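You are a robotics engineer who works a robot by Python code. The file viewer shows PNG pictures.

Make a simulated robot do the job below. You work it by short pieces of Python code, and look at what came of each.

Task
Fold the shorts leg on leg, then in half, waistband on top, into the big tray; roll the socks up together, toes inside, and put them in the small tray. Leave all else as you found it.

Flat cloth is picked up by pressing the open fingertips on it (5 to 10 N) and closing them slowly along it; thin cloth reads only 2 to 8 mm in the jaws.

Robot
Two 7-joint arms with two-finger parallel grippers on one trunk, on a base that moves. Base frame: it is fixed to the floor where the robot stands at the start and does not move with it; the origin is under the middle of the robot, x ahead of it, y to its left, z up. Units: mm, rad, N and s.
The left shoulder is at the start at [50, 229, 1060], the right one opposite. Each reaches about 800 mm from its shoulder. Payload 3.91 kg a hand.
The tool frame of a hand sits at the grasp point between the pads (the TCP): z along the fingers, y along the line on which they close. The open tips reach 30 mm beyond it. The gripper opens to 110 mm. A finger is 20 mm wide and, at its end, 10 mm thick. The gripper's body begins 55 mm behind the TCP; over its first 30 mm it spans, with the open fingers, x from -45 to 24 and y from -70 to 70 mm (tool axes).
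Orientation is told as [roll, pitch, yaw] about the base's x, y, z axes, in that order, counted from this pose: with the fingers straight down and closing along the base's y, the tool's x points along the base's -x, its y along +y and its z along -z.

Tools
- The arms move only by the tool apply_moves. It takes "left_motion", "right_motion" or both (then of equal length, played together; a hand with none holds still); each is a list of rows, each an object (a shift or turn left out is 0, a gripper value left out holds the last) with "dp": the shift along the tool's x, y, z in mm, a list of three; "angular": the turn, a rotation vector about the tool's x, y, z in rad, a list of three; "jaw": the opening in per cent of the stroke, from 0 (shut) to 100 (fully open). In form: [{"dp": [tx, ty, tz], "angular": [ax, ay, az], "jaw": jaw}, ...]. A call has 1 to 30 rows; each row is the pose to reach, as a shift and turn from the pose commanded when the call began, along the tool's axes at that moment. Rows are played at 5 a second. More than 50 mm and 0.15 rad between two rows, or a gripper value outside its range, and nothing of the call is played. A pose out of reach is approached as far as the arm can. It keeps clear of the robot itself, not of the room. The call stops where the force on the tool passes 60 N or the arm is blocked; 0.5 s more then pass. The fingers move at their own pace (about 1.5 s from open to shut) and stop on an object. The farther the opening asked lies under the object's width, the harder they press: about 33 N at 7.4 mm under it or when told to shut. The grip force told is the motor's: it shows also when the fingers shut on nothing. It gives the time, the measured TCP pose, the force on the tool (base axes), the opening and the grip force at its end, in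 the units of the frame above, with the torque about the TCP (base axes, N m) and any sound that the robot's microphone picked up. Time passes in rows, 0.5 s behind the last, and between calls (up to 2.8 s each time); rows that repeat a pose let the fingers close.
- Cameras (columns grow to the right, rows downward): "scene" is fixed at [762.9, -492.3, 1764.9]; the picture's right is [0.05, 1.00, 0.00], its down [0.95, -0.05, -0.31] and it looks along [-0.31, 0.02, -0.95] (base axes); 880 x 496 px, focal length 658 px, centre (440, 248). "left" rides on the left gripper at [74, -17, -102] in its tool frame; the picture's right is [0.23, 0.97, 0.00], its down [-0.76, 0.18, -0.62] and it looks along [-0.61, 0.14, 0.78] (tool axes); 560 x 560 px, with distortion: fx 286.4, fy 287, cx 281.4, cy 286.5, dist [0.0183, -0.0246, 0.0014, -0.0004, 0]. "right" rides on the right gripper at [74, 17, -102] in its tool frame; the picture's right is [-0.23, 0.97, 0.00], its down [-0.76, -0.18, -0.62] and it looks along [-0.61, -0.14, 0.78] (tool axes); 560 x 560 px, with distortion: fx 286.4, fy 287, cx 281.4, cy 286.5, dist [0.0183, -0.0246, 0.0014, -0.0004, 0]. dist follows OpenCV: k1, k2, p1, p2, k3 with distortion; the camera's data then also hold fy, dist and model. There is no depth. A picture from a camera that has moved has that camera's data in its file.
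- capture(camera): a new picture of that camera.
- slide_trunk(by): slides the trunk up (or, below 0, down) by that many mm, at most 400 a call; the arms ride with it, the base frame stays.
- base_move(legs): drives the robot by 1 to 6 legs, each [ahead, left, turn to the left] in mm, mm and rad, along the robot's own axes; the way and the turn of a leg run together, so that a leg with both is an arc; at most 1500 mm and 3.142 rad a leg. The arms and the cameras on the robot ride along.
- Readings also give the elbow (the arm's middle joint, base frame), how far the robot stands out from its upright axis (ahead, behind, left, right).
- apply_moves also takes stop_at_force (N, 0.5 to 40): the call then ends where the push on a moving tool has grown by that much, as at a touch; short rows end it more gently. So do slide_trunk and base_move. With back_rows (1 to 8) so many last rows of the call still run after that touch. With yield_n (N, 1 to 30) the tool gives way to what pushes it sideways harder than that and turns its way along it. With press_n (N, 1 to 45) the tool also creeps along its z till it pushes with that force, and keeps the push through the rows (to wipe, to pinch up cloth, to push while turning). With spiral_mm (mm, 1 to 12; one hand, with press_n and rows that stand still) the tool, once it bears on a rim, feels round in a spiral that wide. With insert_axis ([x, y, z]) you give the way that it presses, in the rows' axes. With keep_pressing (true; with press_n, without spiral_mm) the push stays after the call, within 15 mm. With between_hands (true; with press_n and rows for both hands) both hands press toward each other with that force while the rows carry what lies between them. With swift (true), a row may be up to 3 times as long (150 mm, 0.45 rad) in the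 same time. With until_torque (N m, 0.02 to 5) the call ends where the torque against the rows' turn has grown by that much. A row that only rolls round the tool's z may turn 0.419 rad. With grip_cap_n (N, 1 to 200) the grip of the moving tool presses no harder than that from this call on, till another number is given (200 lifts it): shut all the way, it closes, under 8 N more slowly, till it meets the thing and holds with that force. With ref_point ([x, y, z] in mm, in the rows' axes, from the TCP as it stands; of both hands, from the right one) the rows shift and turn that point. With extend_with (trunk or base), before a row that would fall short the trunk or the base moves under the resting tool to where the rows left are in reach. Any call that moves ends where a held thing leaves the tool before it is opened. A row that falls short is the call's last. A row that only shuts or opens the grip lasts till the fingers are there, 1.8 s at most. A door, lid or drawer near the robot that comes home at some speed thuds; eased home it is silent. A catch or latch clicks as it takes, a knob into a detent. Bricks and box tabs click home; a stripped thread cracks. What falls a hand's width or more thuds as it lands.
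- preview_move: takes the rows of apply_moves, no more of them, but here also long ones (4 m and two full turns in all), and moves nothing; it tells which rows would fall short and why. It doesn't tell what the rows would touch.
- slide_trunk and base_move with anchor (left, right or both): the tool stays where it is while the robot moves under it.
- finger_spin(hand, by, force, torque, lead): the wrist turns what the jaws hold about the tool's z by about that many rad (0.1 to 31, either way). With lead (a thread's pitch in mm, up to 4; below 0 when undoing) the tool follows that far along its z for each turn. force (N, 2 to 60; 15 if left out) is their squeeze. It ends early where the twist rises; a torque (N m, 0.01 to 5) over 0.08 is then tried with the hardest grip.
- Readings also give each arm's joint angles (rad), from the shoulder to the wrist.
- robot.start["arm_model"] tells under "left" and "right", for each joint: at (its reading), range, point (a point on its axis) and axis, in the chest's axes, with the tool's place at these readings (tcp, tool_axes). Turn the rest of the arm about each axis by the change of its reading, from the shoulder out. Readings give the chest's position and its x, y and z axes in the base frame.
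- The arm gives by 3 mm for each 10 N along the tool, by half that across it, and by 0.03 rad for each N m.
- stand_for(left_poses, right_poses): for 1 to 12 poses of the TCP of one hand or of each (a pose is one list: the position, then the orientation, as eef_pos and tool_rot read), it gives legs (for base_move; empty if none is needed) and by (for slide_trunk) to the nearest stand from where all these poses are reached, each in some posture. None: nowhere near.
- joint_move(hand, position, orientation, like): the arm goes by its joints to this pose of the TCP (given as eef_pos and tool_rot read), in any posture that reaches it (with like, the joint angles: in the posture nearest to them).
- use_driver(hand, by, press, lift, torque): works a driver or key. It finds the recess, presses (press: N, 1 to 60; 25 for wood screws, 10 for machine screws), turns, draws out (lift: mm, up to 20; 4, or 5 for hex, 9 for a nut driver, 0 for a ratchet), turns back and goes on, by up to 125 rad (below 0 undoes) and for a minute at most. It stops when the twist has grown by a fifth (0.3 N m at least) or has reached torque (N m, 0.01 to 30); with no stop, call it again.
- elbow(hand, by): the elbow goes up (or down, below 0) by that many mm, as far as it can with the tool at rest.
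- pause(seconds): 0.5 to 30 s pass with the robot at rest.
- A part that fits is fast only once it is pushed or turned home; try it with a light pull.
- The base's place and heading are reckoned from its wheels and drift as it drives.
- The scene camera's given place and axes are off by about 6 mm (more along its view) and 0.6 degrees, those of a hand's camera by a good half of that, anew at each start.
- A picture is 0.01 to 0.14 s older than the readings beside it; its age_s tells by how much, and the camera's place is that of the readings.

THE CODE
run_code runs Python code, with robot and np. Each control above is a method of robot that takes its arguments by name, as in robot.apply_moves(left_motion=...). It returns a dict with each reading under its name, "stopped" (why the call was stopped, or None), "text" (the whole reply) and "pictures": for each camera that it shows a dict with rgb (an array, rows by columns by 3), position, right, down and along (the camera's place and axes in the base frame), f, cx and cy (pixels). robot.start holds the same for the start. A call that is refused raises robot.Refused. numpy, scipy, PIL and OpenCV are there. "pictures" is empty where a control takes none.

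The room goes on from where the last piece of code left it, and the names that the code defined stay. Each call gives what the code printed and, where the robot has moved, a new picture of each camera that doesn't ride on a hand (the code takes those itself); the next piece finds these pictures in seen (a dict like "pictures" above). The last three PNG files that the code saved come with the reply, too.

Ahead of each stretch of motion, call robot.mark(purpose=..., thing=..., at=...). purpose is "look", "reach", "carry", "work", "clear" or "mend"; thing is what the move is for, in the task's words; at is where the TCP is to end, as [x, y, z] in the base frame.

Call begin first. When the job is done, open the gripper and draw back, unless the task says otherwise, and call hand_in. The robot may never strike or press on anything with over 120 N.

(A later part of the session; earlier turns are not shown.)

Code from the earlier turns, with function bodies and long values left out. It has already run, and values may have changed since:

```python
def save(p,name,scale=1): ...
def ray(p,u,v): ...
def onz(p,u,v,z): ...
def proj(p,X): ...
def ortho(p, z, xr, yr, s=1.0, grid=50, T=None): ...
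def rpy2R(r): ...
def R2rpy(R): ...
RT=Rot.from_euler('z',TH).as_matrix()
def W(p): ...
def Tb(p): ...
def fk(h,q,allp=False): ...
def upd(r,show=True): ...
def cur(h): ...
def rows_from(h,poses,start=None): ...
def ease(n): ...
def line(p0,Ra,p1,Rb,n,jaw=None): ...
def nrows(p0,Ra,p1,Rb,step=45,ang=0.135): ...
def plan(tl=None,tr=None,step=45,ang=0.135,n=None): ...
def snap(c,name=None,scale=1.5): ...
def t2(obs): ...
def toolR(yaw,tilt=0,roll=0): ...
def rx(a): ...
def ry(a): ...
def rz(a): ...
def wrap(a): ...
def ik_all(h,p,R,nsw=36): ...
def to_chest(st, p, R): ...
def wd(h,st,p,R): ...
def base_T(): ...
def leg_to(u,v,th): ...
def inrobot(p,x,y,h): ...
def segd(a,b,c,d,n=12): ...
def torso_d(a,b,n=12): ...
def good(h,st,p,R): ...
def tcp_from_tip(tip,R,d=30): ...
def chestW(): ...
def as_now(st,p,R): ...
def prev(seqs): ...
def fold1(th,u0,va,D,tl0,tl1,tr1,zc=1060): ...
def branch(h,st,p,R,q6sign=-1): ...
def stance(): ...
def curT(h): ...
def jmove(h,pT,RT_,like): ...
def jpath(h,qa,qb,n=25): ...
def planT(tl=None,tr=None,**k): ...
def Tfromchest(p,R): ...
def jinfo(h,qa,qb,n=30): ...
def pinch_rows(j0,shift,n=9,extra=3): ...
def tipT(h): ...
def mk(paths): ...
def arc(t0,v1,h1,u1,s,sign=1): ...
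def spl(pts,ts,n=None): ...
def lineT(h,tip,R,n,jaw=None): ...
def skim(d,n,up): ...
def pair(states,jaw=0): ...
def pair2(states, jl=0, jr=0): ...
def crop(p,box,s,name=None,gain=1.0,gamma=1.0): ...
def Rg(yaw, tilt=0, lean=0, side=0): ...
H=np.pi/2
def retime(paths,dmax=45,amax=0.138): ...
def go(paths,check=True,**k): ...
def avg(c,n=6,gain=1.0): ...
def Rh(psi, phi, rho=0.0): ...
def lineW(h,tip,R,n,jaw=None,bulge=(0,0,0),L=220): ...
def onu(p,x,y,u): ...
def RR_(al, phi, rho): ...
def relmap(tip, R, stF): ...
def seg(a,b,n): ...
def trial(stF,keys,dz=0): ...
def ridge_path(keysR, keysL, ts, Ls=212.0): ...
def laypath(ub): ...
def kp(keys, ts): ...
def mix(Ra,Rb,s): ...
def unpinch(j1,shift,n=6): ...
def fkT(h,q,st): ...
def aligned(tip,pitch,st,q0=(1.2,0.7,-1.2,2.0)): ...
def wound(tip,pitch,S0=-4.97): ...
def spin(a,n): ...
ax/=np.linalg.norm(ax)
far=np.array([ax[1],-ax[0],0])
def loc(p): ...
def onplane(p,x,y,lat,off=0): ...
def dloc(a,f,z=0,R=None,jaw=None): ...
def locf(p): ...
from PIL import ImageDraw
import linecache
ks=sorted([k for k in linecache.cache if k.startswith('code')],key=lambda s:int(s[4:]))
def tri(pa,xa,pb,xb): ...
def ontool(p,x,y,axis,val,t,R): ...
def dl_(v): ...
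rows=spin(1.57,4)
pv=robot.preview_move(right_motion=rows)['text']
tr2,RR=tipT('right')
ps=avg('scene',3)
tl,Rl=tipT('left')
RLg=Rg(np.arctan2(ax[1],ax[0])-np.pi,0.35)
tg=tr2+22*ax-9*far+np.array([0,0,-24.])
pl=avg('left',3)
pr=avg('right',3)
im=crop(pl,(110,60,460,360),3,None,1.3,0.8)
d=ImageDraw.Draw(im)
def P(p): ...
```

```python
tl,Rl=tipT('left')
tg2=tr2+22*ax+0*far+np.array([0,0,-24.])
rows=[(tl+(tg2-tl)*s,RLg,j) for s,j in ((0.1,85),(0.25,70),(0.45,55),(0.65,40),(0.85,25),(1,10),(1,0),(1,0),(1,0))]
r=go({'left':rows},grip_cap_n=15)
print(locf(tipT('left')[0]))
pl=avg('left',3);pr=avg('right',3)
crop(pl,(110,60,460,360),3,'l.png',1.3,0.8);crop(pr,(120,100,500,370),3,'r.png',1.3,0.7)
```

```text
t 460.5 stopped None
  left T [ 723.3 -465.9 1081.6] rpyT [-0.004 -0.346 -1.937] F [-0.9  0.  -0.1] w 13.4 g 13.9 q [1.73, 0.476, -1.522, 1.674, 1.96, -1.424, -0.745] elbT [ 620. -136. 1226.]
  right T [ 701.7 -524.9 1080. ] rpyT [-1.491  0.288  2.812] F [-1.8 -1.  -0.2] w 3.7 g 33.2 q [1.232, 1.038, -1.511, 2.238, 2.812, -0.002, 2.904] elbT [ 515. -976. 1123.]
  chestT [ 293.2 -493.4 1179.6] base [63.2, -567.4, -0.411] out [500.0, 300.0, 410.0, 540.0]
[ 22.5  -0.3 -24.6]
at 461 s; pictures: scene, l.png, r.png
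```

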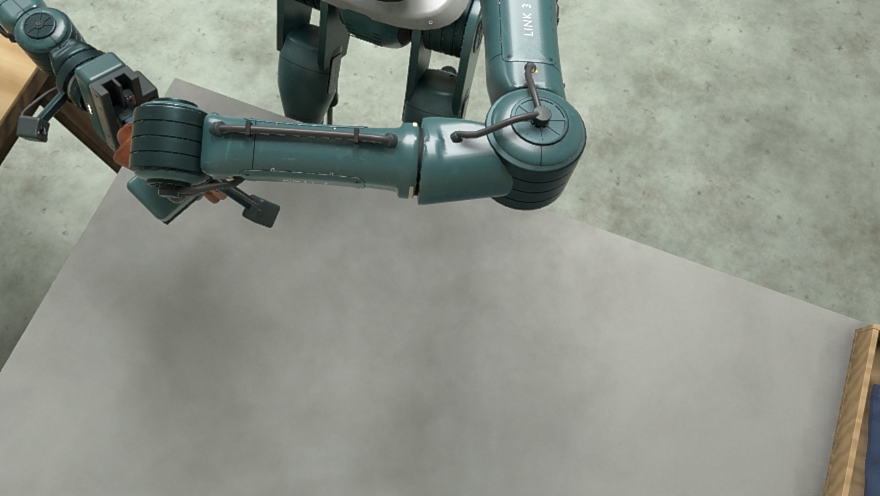

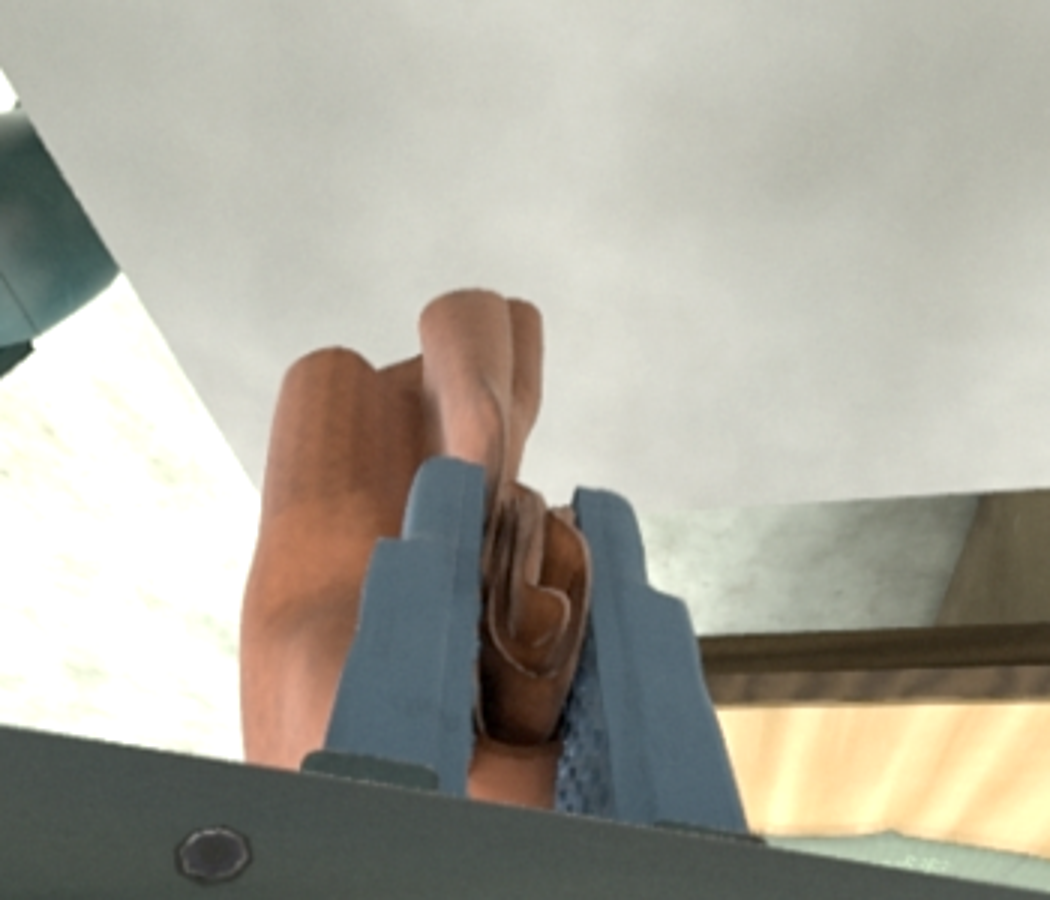

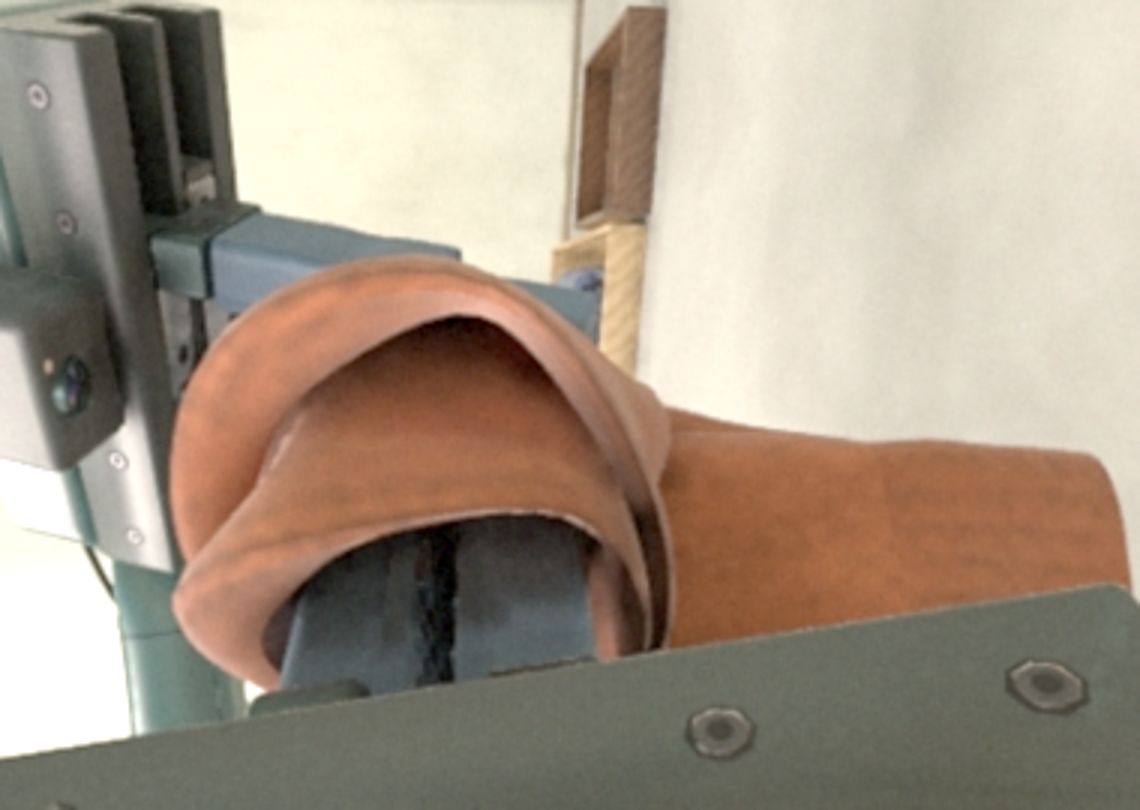

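```python
zr=tipT('right')[1][:,2]
robot.mark(purpose='work',thing='socks',at=W(tcp_from_tip(tg2+95*zr,RLg)).tolist())
L=[{'dp':dl_(s*zr)} for s in (0,0,4,10,16,22)]
Rr=[{'dp':[0,0,0],'jaw':9}]*len(L)
r=upd(robot.apply_moves(left_motion=L,right_motion=Rr))
print(locf(tipT('left')[0]))
pl=avg('left',3);pr=avg('right',3)
crop(pl,(110,60,460,360),3,'l.png',1.3,0.8);crop(pr,(120,100,500,370),3,'r.png',1.3,0.7)
```

```text
t 462.9 stopped None
  left T [ 731.  -445.5 1080.2] rpyT [-0.004 -0.347 -1.93 ] F [-0.7 -1.  -0.2] w 11.7 g 13.2 q [1.737, 0.525, -1.538, 1.672, 1.974, -1.428, -0.792] elbT [ 613. -122. 1226.]
  right T [ 701.7 -525.  1079.8] rpyT [-1.49   0.29   2.812] F [-2.2 -0.1 -0.1] w 9.5 g 0.1 q [1.234, 1.038, -1.511, 2.236, 2.81, 0.0, 2.902] elbT [ 515. -976. 1123.]
  chestT [ 293.3 -493.4 1179.6] base [63.2, -567.4, -0.411] out [510.0, 300.0, 430.0, 540.0]
[ 44.3  -0.2 -26. ]
at 465 s; pictures: scene, l.png, r.png
```

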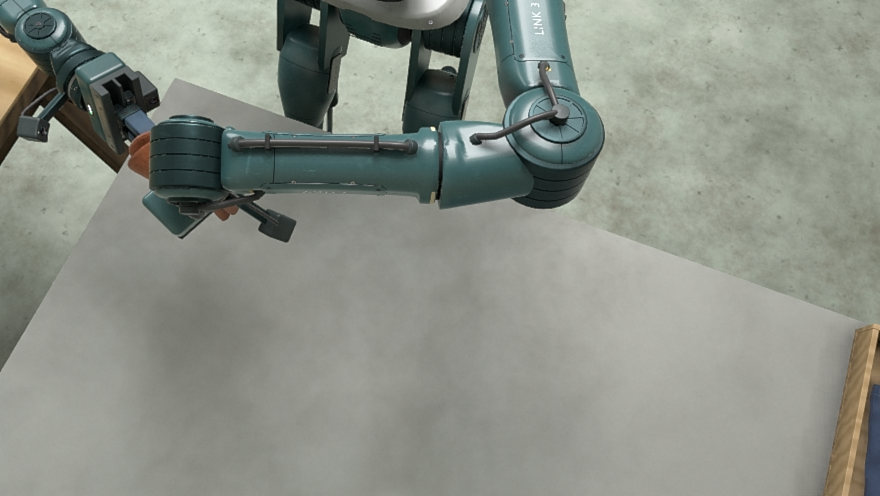

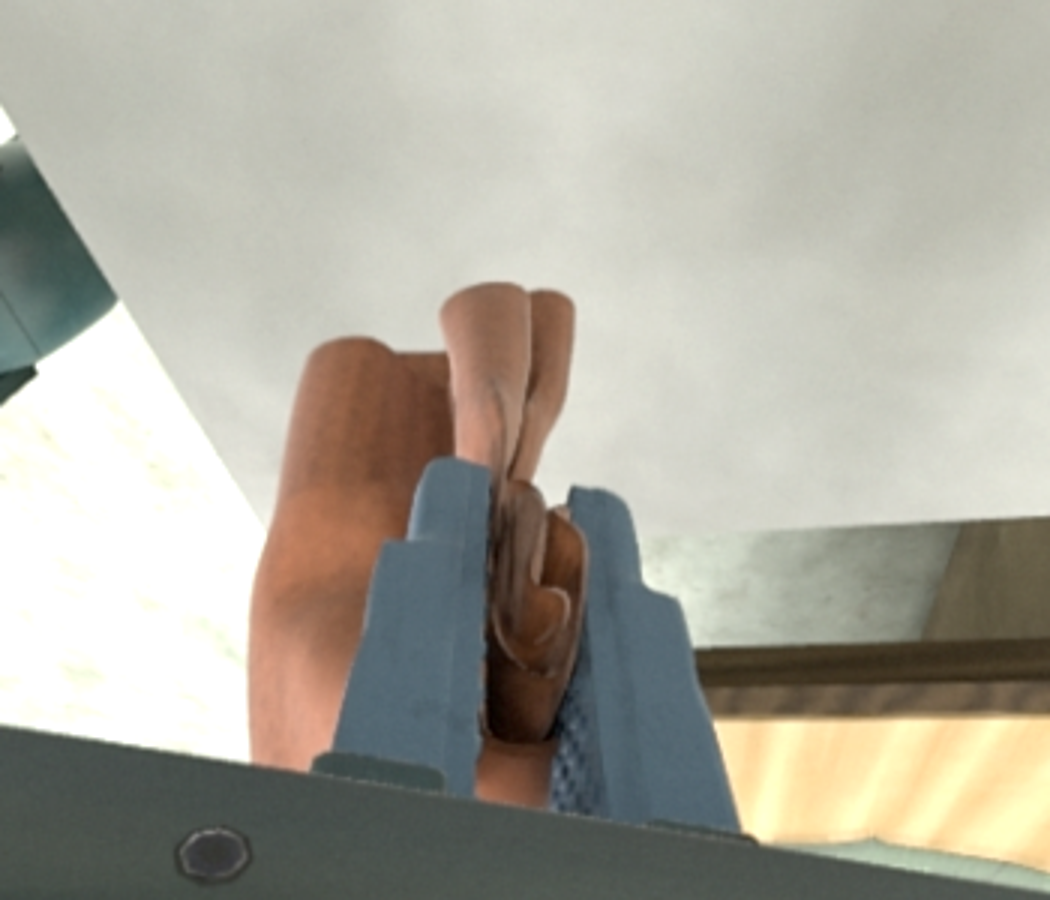

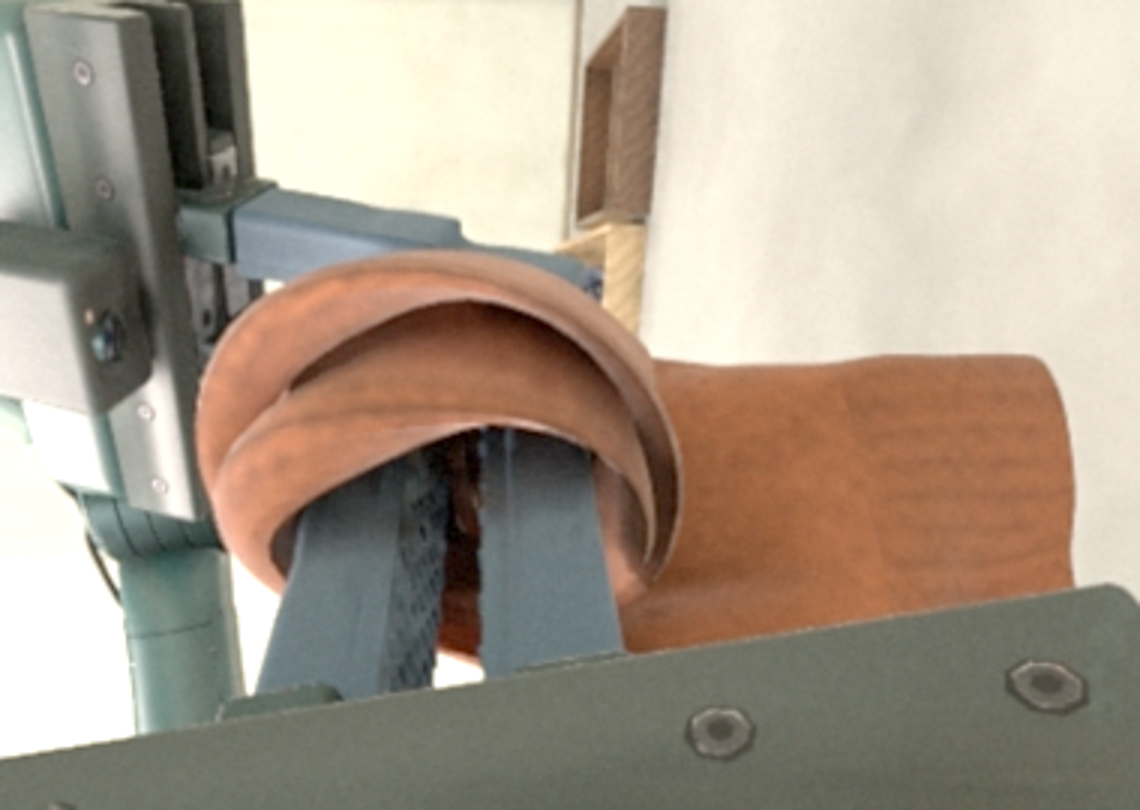

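```python
L=[{'dp':dl_(s*zr)} for s in (8,20,34,50,66,80)]
r=upd(robot.apply_moves(left_motion=L,grip_cap_n=9))
print(locf(tipT('left')[0]))
pl=avg('left',3);pr=avg('right',3)
crop(pl,(110,60,460,360),3,'l.png',1.3,0.8);crop(pr,(170,100,450,330),4,'r.png',1.3,0.7)
ps=avg('scene',3);crop(ps,(110,110,350,280),4,'s.png',1.4)
```

```text
t 466.2 stopped None
  left T [ 758.6 -370.2 1074.6] rpyT [-0.006 -0.347 -1.93 ] F [ 0.2 -0.5  0. ] w 12.1 g 11.0 q [1.698, 0.675, -1.517, 1.616, 1.969, -1.511, -0.984] elbT [ 591.  -82. 1213.]
  right T [ 701.6 -524.7 1079.9] rpyT [-1.49   0.29   2.812] F [-2.3 -0.3  0.1] w 9.5 g 0.0 q [1.236, 1.038, -1.513, 2.238, 2.812, 0.0, 2.904] elbT [ 515. -976. 1123.]
  chestT [ 293.3 -493.3 1179.3] base [63.2, -567.4, -0.411] out [540.0, 300.0, 470.0, 540.0]
[124.5  -1.4 -31.6]
at 467 s; pictures: scene, l.png, r.png, s.png
```

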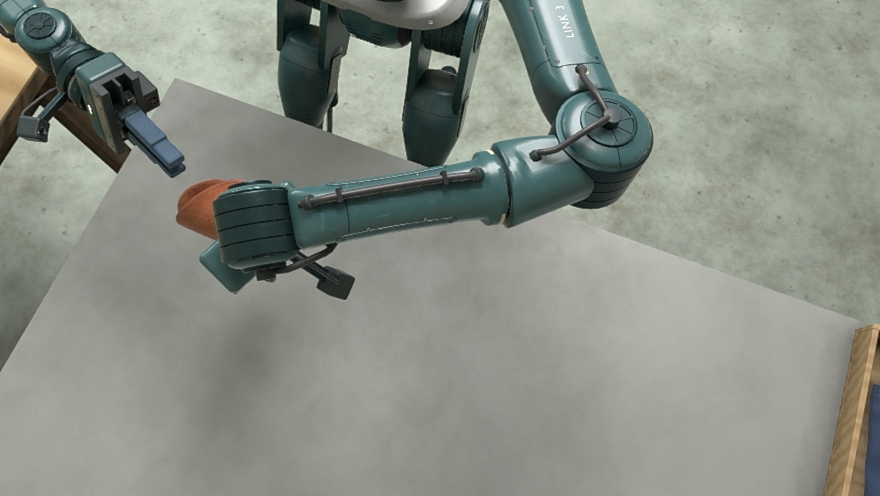

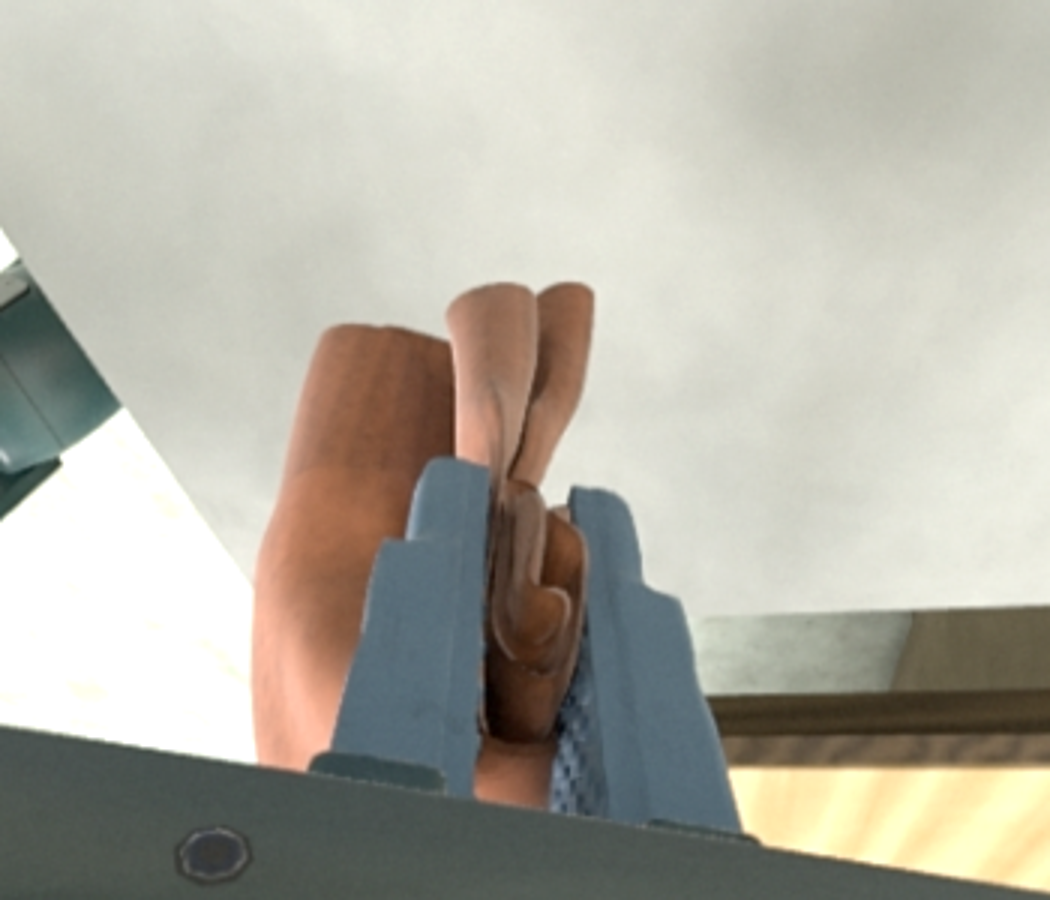

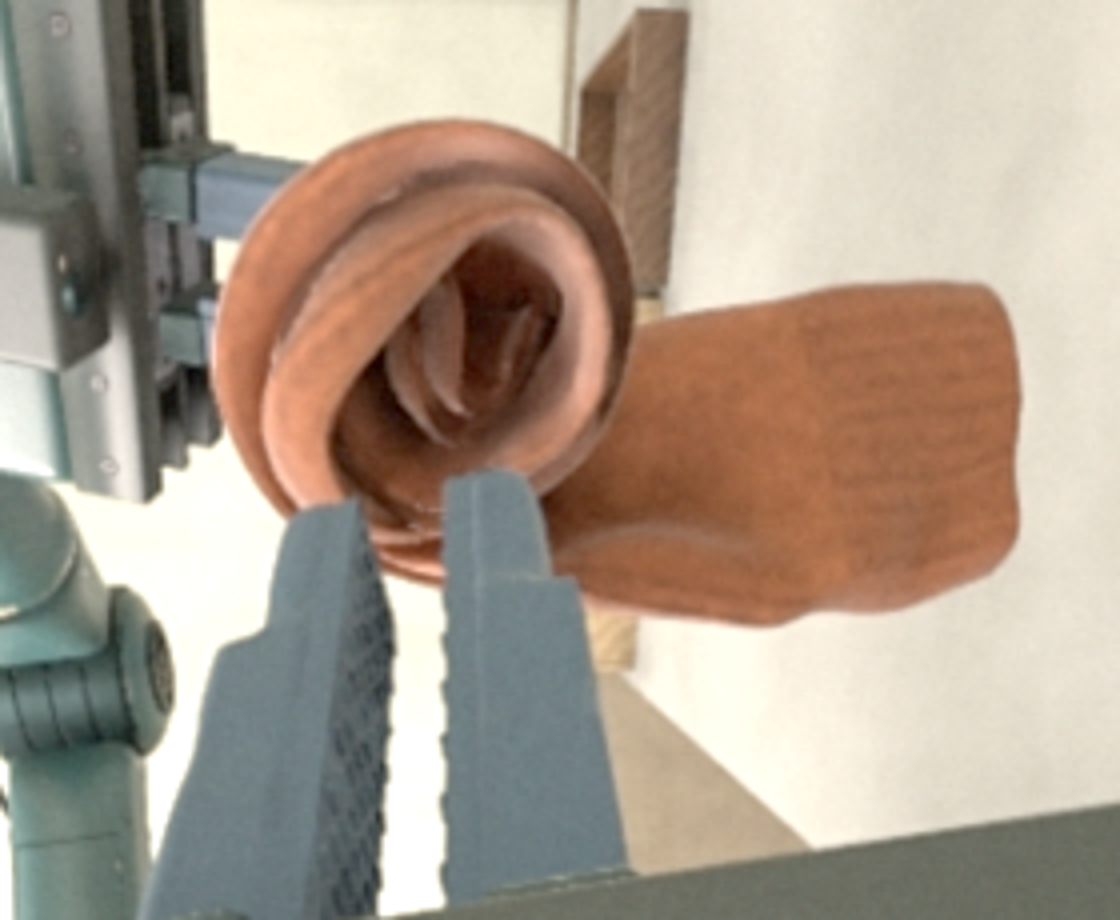

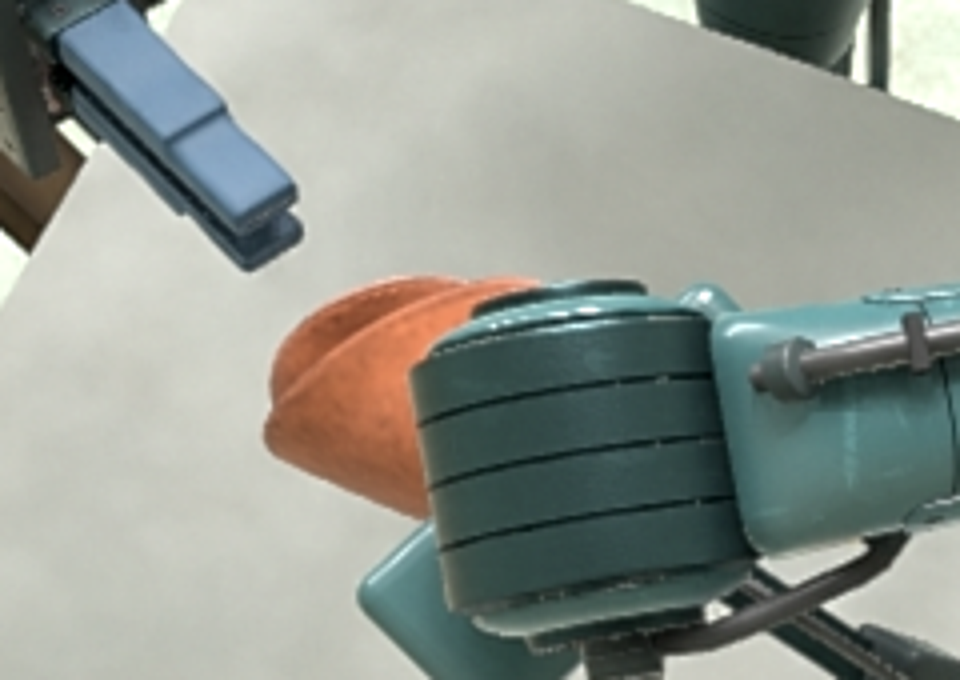

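```python
tl,Rl=tipT('left')
def locL(p): d=p-tl;return np.array([d@ax,d@far,d[2]]).round()
L_=lambda x,y:(x/3+110-.5,y/3+60-.5)
R_=lambda x,y:(x/4+170-.5,y/4+100-.5)
for nm,a,b in (('inner cuff front corner',(575,285),(1005,292)),('cuff rear corner',(335,328),(1015,545))):
    X,e=tri(pl,L_(*a),pr,R_(*b));print(nm,locL(X),round(e,1))
def onax(p,xy,a):
    o,d=ray(p,*xy);o=Tb(o);d=RT.T@d;s=(a-(o-tl)@ax)/(d@ax);return locL(o+d*s)
for nm,xy in (('roll top',(213,370)),('roll bottom',(635,290)),('roll far',(450,118)),('roll near',(440,580)),('core',(450,340))):
    print(nm,[onax(pr,R_(*xy),a).tolist() for a in (-85,-65,-45,-25)])
print(stance(),base_T())
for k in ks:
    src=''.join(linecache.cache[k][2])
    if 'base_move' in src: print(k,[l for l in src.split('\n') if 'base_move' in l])
```

```text
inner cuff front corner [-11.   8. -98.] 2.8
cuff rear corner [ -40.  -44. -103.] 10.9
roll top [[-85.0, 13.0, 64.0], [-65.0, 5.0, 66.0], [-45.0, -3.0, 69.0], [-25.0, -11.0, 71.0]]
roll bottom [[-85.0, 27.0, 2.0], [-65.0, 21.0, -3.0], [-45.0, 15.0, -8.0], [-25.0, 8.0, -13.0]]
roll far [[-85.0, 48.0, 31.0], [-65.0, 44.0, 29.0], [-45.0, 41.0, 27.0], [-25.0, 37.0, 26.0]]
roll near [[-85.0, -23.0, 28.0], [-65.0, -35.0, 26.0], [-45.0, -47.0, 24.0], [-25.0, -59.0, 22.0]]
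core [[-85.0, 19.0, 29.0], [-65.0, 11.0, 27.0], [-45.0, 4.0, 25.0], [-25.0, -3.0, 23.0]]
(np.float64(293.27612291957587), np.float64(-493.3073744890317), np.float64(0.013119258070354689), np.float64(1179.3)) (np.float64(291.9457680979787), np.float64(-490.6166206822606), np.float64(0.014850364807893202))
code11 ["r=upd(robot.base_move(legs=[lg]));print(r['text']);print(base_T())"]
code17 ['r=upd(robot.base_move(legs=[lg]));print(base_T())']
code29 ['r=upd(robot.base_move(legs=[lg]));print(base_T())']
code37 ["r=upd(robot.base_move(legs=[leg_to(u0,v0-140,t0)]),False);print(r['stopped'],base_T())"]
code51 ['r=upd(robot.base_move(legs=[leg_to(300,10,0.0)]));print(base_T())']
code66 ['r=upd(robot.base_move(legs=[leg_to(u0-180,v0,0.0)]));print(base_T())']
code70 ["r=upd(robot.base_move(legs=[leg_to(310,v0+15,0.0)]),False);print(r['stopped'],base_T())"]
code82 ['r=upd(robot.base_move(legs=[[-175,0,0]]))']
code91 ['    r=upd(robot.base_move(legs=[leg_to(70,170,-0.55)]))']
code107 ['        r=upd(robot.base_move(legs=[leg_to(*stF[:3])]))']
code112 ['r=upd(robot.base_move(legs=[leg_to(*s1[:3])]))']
at 467 s; pictures: none, as the robot has not moved
```

```python
print(robot.start['arm_model']['left']['range'])
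def poseR(phi,C): 
    R=Rg(0,0.35,0,-phi);dn=rx(-phi)@np.array([0,0,-1.]);return np.array(C,float)+27*dn,R
def poseF(phi,C): 
    R=Rg(H,0.35,phi,0);dn=ry(-phi)@np.array([0,0,-1.]);return np.array(C,float)+27*dn,R
for nm,f,C0,C1 in (('R',poseR,(925,530,950),(925,422,848)),('F',poseF,(900,465,950),(1000,465,848))):
  for st in ((295,200,0,1100),(295,280,0,1100),(295,280,0,1180),(295,200,0,1020),(295,280,0,1020)):
    out=[]
    for phi,C in ((0.0,C0),(0.7,C1)):
        tip,R=f(phi,C);p=tcp_from_tip(tip,R);b=branch('left',st,p,R)
        out.append((round(wd('left',st,p,R)),[(round(x[0]),np.round(x[1],2).tolist(),round(x[2][1]+st[1])) for x in b[:1]]))
    print(nm,st,out)
```

```text
[[-1.15192, 2.96706], [-0.40143, 2.56563], [-2.56563, 2.56563], [0.03491, 2.51327], [-2.86234, 2.86234], [-2.00713, 2.00713], [-3.00197, 3.00197]]
R (295, 200, 0, 1100) [(515, [(157, [1.75, 0.81, -1.77, 1.27, 1.55, -1.22, 0.47], 640)]), (529, [(156, [1.31, 0.79, -1.51, 1.18, 2.05, -0.83, 0.24], 635)])]
R (295, 280, 0, 1100) [(506, [(149, [1.73, 0.68, -1.74, 1.32, 1.5, -1.25, 0.66], 690)]), (518, [(147, [1.43, 0.66, -1.72, 1.25, 2.06, -0.67, 0.42], 684)])]
R (295, 280, 0, 1180) [(508, [(149, [1.47, 0.69, -1.57, 1.31, 1.29, -1.21, 0.68], 690)]), (542, [(138, [1.27, 0.59, -1.7, 1.1, 2.13, -0.59, 0.23], 664)])]
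R (295, 200, 0, 1020) [(526, [(132, [1.92, 0.77, -1.81, 1.2, 1.66, -1.35, 0.42], 631)]), (517, [(142, [1.49, 0.83, -1.55, 1.26, 2.07, -0.93, 0.36], 644)])]
R (295, 280, 0, 1020) [(517, [(131, [1.98, 0.63, -1.91, 1.26, 1.71, -1.3, 0.6], 677)]), (507, [(150, [1.6, 0.7, -1.74, 1.32, 2.07, -0.77, 0.53], 693)])]
F (295, 200, 0, 1100) [(557, [(88, [1.87, 0.34, -2.13, 0.98, 1.76, -1.55, 2.11], 518)]), (553, [(118, [1.17, 0.39, -1.16, 1.01, 0.43, -1.23, 2.37], 530)])]
F (295, 280, 0, 1100) [(568, [(81, [1.84, 0.17, -2.08, 0.88, 1.78, -1.6, 2.19], 544)]), (564, [(100, [1.21, 0.21, -1.22, 0.92, 0.4, -1.28, 2.46], 556)])]
F (295, 280, 0, 1180) [(570, [(94, [1.65, 0.18, -1.98, 0.87, 1.61, -1.54, 2.24], 547)]), (586, [(87, [1.16, 0.14, -1.38, 0.71, 0.43, -1.08, 2.57], 533)])]
F (295, 200, 0, 1020) [(567, [(65, [2.03, 0.28, -2.24, 0.9, 1.93, -1.63, 2.0], 500)]), (542, [(115, [1.43, 0.46, -1.43, 1.09, 0.71, -1.29, 2.43], 549)])]
F (295, 280, 0, 1020) [(578, [(64, [1.99, 0.11, -2.17, 0.79, 1.94, -1.69, 2.09], 528)]), (553, [(109, [1.39, 0.26, -1.32, 1.01, 0.58, -1.39, 2.46], 571)])]
at 467 s; pictures: none, as the robot has not moved
```

```python
stF=(293,190,0.0,1179.5)
for phi,C in ((0.0,(925,530,1030)),(0.0,(925,530,950)),(0.35,(925,470,880)),(0.7,(925,422,848))):
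    tip,R=poseR(phi,C);p=tcp_from_tip(tip,R);b=branch('left',stF,p,R)
    print(round(wd('left',stF,p,R)),[(round(x[0]),np.round(x[1],2).tolist(),round(x[2][1]+stF[1])) for x in b[:1]])
tl,Rl=tipT('left');t_r,RR=tipT('right')
k1=relmap((915,515,1010),Rg(0,0.35),stF);print(k1[0])
kL=kp([(tl,Rl,0),((tl+k1[0])/2+[8,5,6],Rg(-0.98,0.35),0),(k1[0],k1[1],0)],[0,8,16])
kR=[(t_r,RR@rz(-1.55*min(1,(i+1)/12)),min(70,9+7*(i+1))) for i in range(len(kL))]
paths={'left':[(a,b,None) for a,b,c in kL],'right':kR}
print(len(retime(paths)['left']),robot.preview_move(**mk(retime(paths)))['text'])
```

```text
519 [(157, [1.75, 0.82, -1.78, 1.24, 1.56, -1.22, 0.44], 632)]
521 [(160, [1.46, 0.82, -1.54, 1.23, 1.36, -1.17, 0.45], 632)]
535 [(155, [1.37, 0.77, -1.68, 1.14, 1.77, -0.85, 0.33], 620)]
555 [(147, [1.15, 0.7, -1.47, 0.99, 2.12, -0.79, 0.03], 604)]
[ 910.95895938 -160.17539832 1009.8       ]
17 every row is in reach
at 467 s; pictures: scene
```

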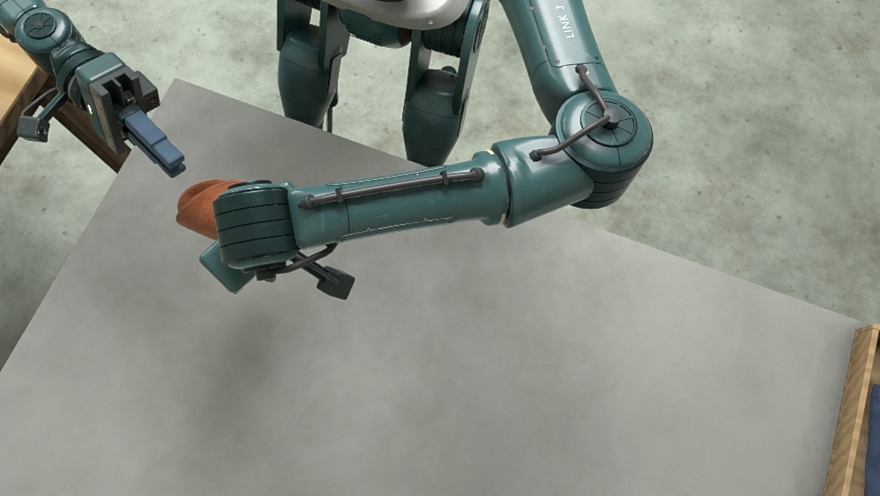

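```python
robot.mark(purpose='carry',thing='socks',at=W([915,450,845]).tolist())
r=go(paths)
pl=avg('left',2);pr=avg('right',2)
crop(pl,(110,60,460,360),3,'l.png',1.3,0.8);save(pr,'r.png',1.5)
```

```text
t 470.9 stopped None
  left T [ 900.3 -160.5 1037.8] rpyT [-0.005 -0.354  0.018] F [-0.5 -0.2 -0.1] w 11.7 g 9.8 q [1.74, 0.836, -1.726, 1.321, 1.524, -1.255, 0.506] elbT [ 557.  -44. 1214.]
  right T [ 701.9 -524.5 1080.2] rpyT [ 1.292  1.293 -0.621] F [-2.6 -0.2  0.4] w 77.2 g 0.0 q [1.23, 1.037, -1.508, 2.236, 2.035, -0.002, 2.131] elbT [ 515. -976. 1123.]
  chestT [ 293.2 -493.3 1179.8] base [63.2, -567.4, -0.411] out [630.0, 300.0, 510.0, 540.0]
at 472 s; pictures: scene, l.png, r.png
```

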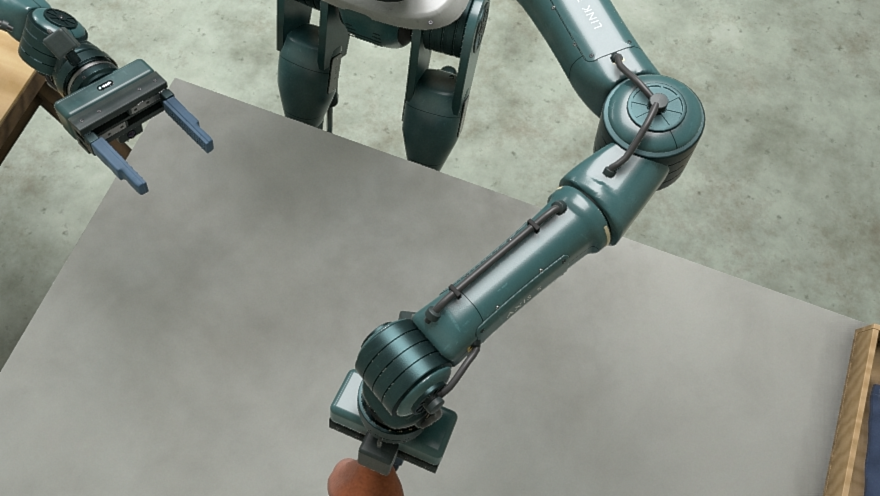

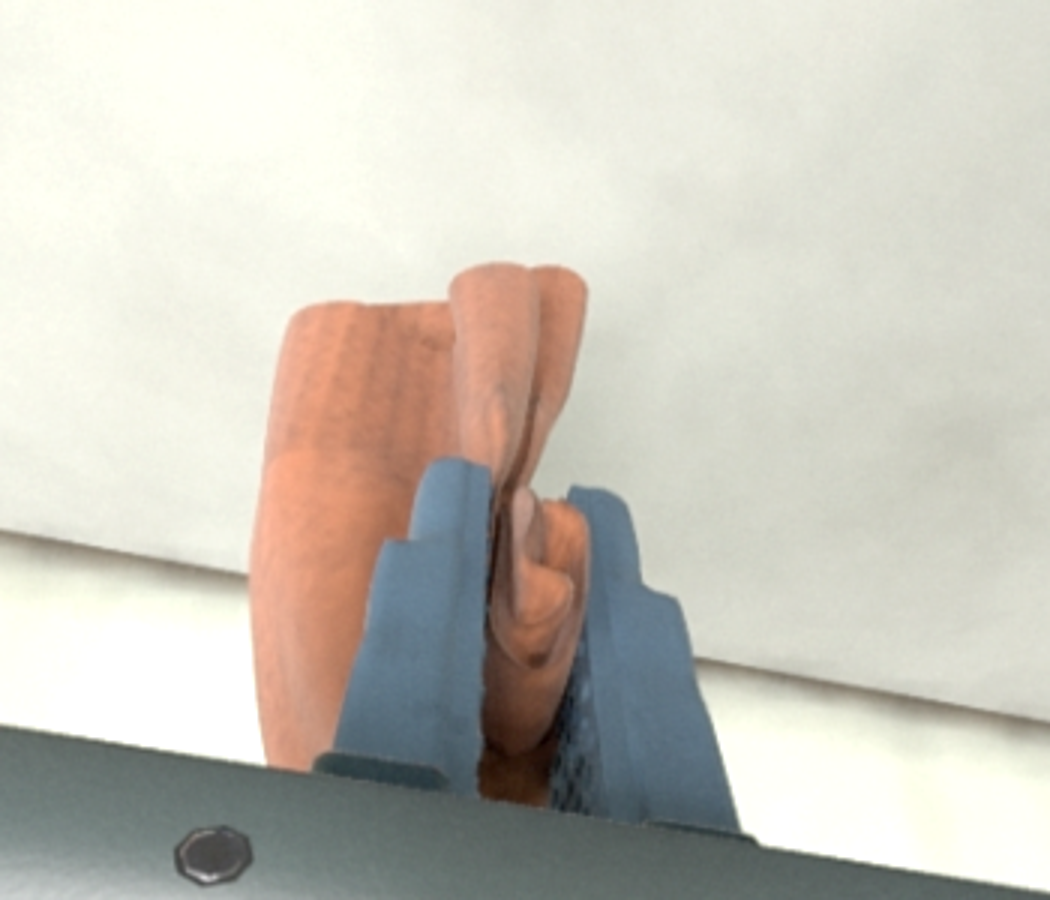

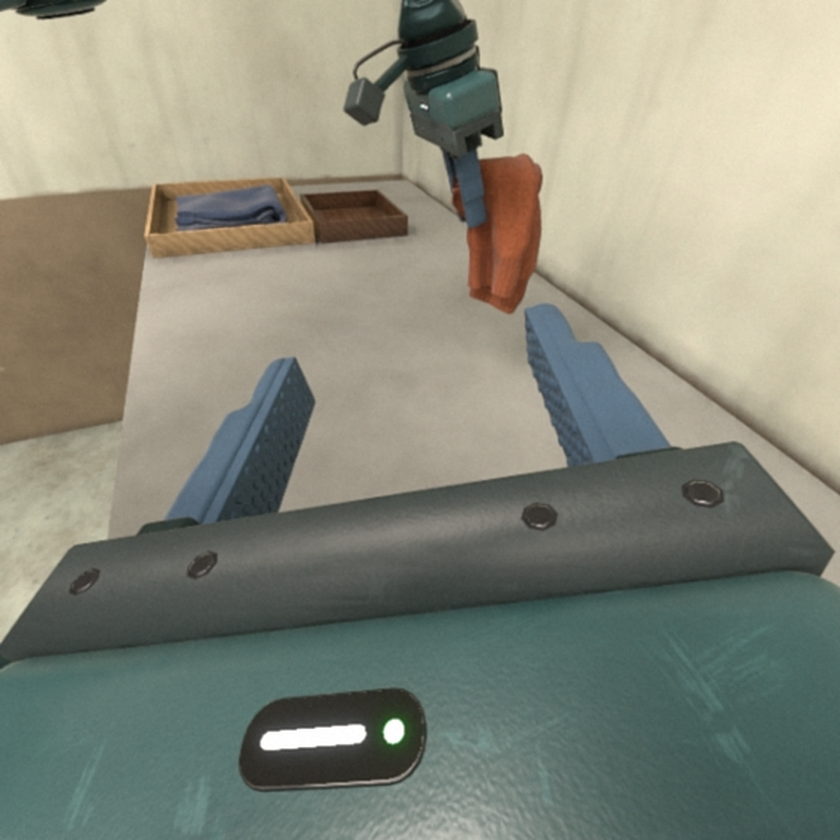

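```python
r=upd(robot.base_move(legs=[leg_to(*stF[:3])]))
print(base_T(),tipT('left')[0].round(1))
pl=avg('left',4);pr=avg('right',4)
save(pl,'l.png',2);crop(pr,(200,0,480,280),4,'r.png',1.3,0.8)
```

```text
t 478.0 stopped None
  left T [ 906.8  504.8 1037.6] rpyT [-0.007 -0.355  0.009] F [-0.5 -0.  -0.4] w 11.7 g 9.8 q [1.74, 0.836, -1.726, 1.323, 1.524, -1.255, 0.504] elbT [ 564.  624. 1214.]
  right T [ 705.8  142.  1080.3] rpyT [ 1.29   1.293 -0.63 ] F [-2.3 -0.4  0. ] w 77.2 g 0.0 q [1.23, 1.037, -1.508, 2.236, 2.035, -0.002, 2.131] elbT [ 515. -309. 1122.]
  chestT [ 297.4  176.3 1179.9] base [342.8, 36.0, -0.423] out [630.0, 300.0, 510.0, 540.0]
(np.float64(297.31233863924933), np.float64(174.39384534111375), np.float64(0.002850364807893191)) [ 917.2  504.6 1009.5]
at 480 s; pictures: scene, l.png, r.png
```

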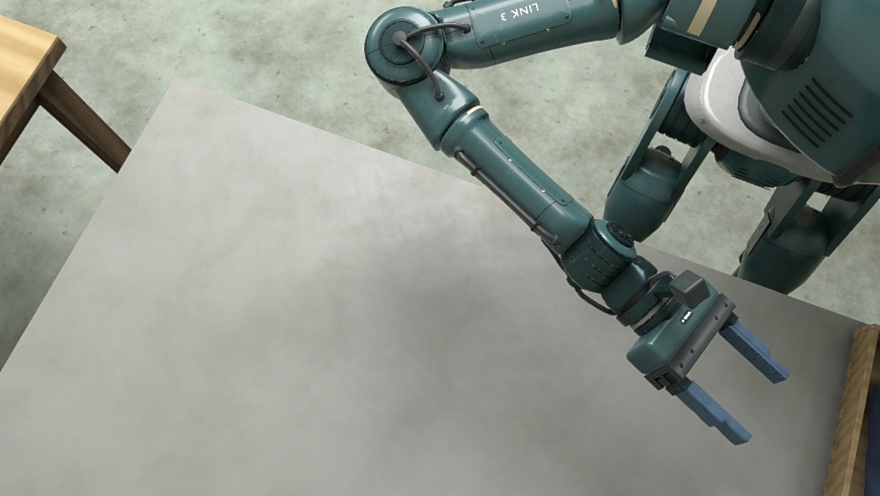

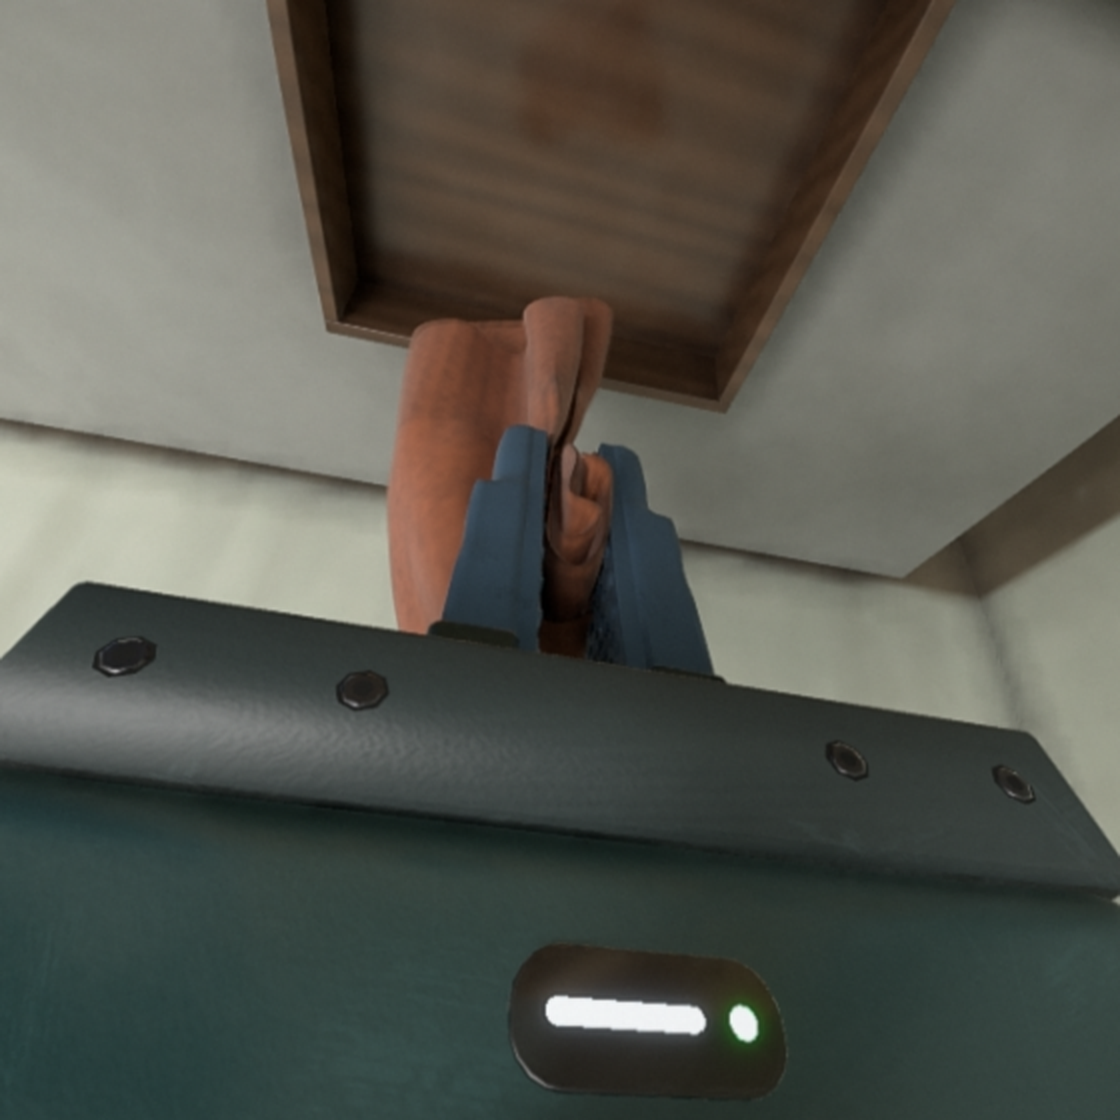

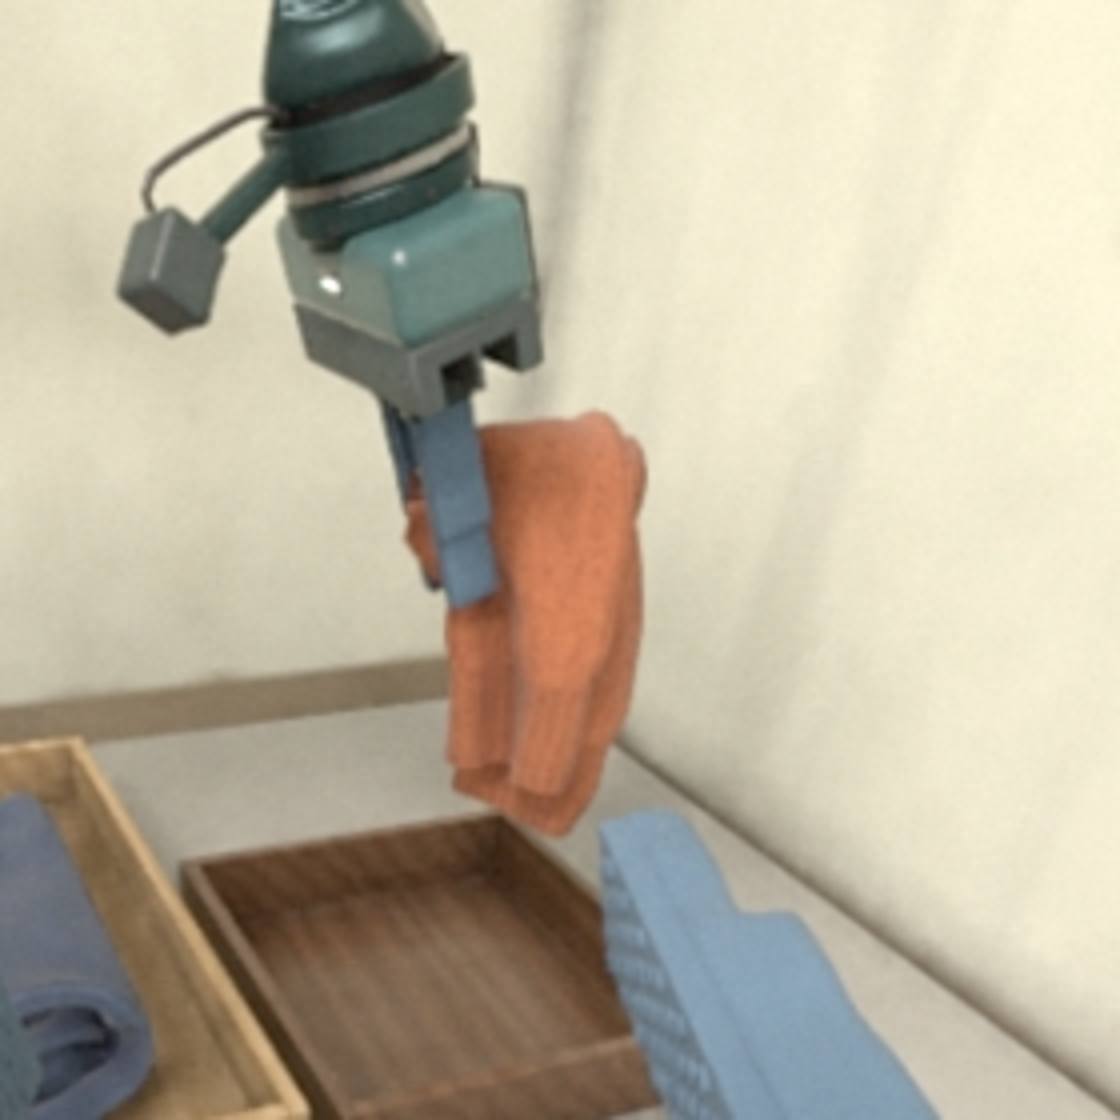

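```python
L2=lambda x,y:(x/2-.25,y/2-.25)
R4=lambda x,y:(x/4+200-.375,y/4-.375)
for nm,xy,z in (('far-right rim outer',(328,332),843),('far-right rim inner',(338,322),843),('far-right floor',(358,283),808),('far-left rim outer',(725,411),843),('far-left rim inner',(718,399),843),('far-left floor',(718,350),808),('right rim inner top',(288,0),843),('right floor top',(338,0),808),('left rim inner top',(930,0),843)):
    print(nm,Tb(onz(pl,*L2(*xy),z)).round(1))
for nm,xy,z in (('near-left rim',(181,863),843),('far-left rim',(503,815),843),('far-left floor',(490,872),808)):
    print('R',nm,Tb(onz(pr,*R4(*xy),z)).round(1))
print(tri(pl,L2(725,411),pr,R4(503,815)),tri(pl,L2(718,350),pr,R4(490,872)))
tl,Rl=tipT('left');print(tl)
def onv(p,xy,v):
    o,d=ray(p,*xy);o=Tb(o);d=RT.T@d;return (o+d*(v-o[1])/d[1]-tl).round()
for nm,xy,dv in (('outer cuff front',(450,765),-8),('inner cuff front',(455,785),5),('outer cuff fold',(530,795),-40),('inner cuff rear',(560,833),-25),('heel',(647,470),5),('top',(595,412),-10),('core front',(408,520),0),('finger tip',(470,602),-12)):
    print(nm,onv(pr,R4(*xy),tl[1]+dv))
ortho(pl,843,(860,1080),(340,640),3,20,T=W).save('o.png')
```

```text
far-right rim outer [1027.1  383.4  843. ]
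far-right rim inner [1019.1  389.5  843. ]
far-right floor [1018.3  390.7  808. ]
far-left rim outer [1016.1  609.7  843. ]
far-left rim inner [1009.1  602.   843. ]
far-left floor [1002.7  601.1  808. ]
right rim inner top [888.3 385.1 843. ]
right floor top [895.4 391.5 808. ]
left rim inner top [835.2 595.4 843. ]
R near-left rim [805.4 614.3 843. ]
R far-left rim [1005.8  614.5  843. ]
R far-left floor [1000.   609.9  808. ]
(array([1004.64146519,  605.82001915,  850.14309185]), np.float64(8.941442092335263)) (array([994.74808889, 597.84894921, 816.45097521]), np.float64(3.9476753593598466))
[ 917.19886292  504.64634392 1009.4712945 ]
outer cuff front [-13.  -8. -70.]
inner cuff front [ -3.   5. -87.]
outer cuff fold [ 11. -40. -73.]
inner cuff rear [  40.  -25. -103.]
heel [69.  5. 41.]
top [ 30. -10.  66.]
core front [-40.  -0.  29.]
finger tip [-15. -12.   1.]
at 480 s; pictures: o.png
```

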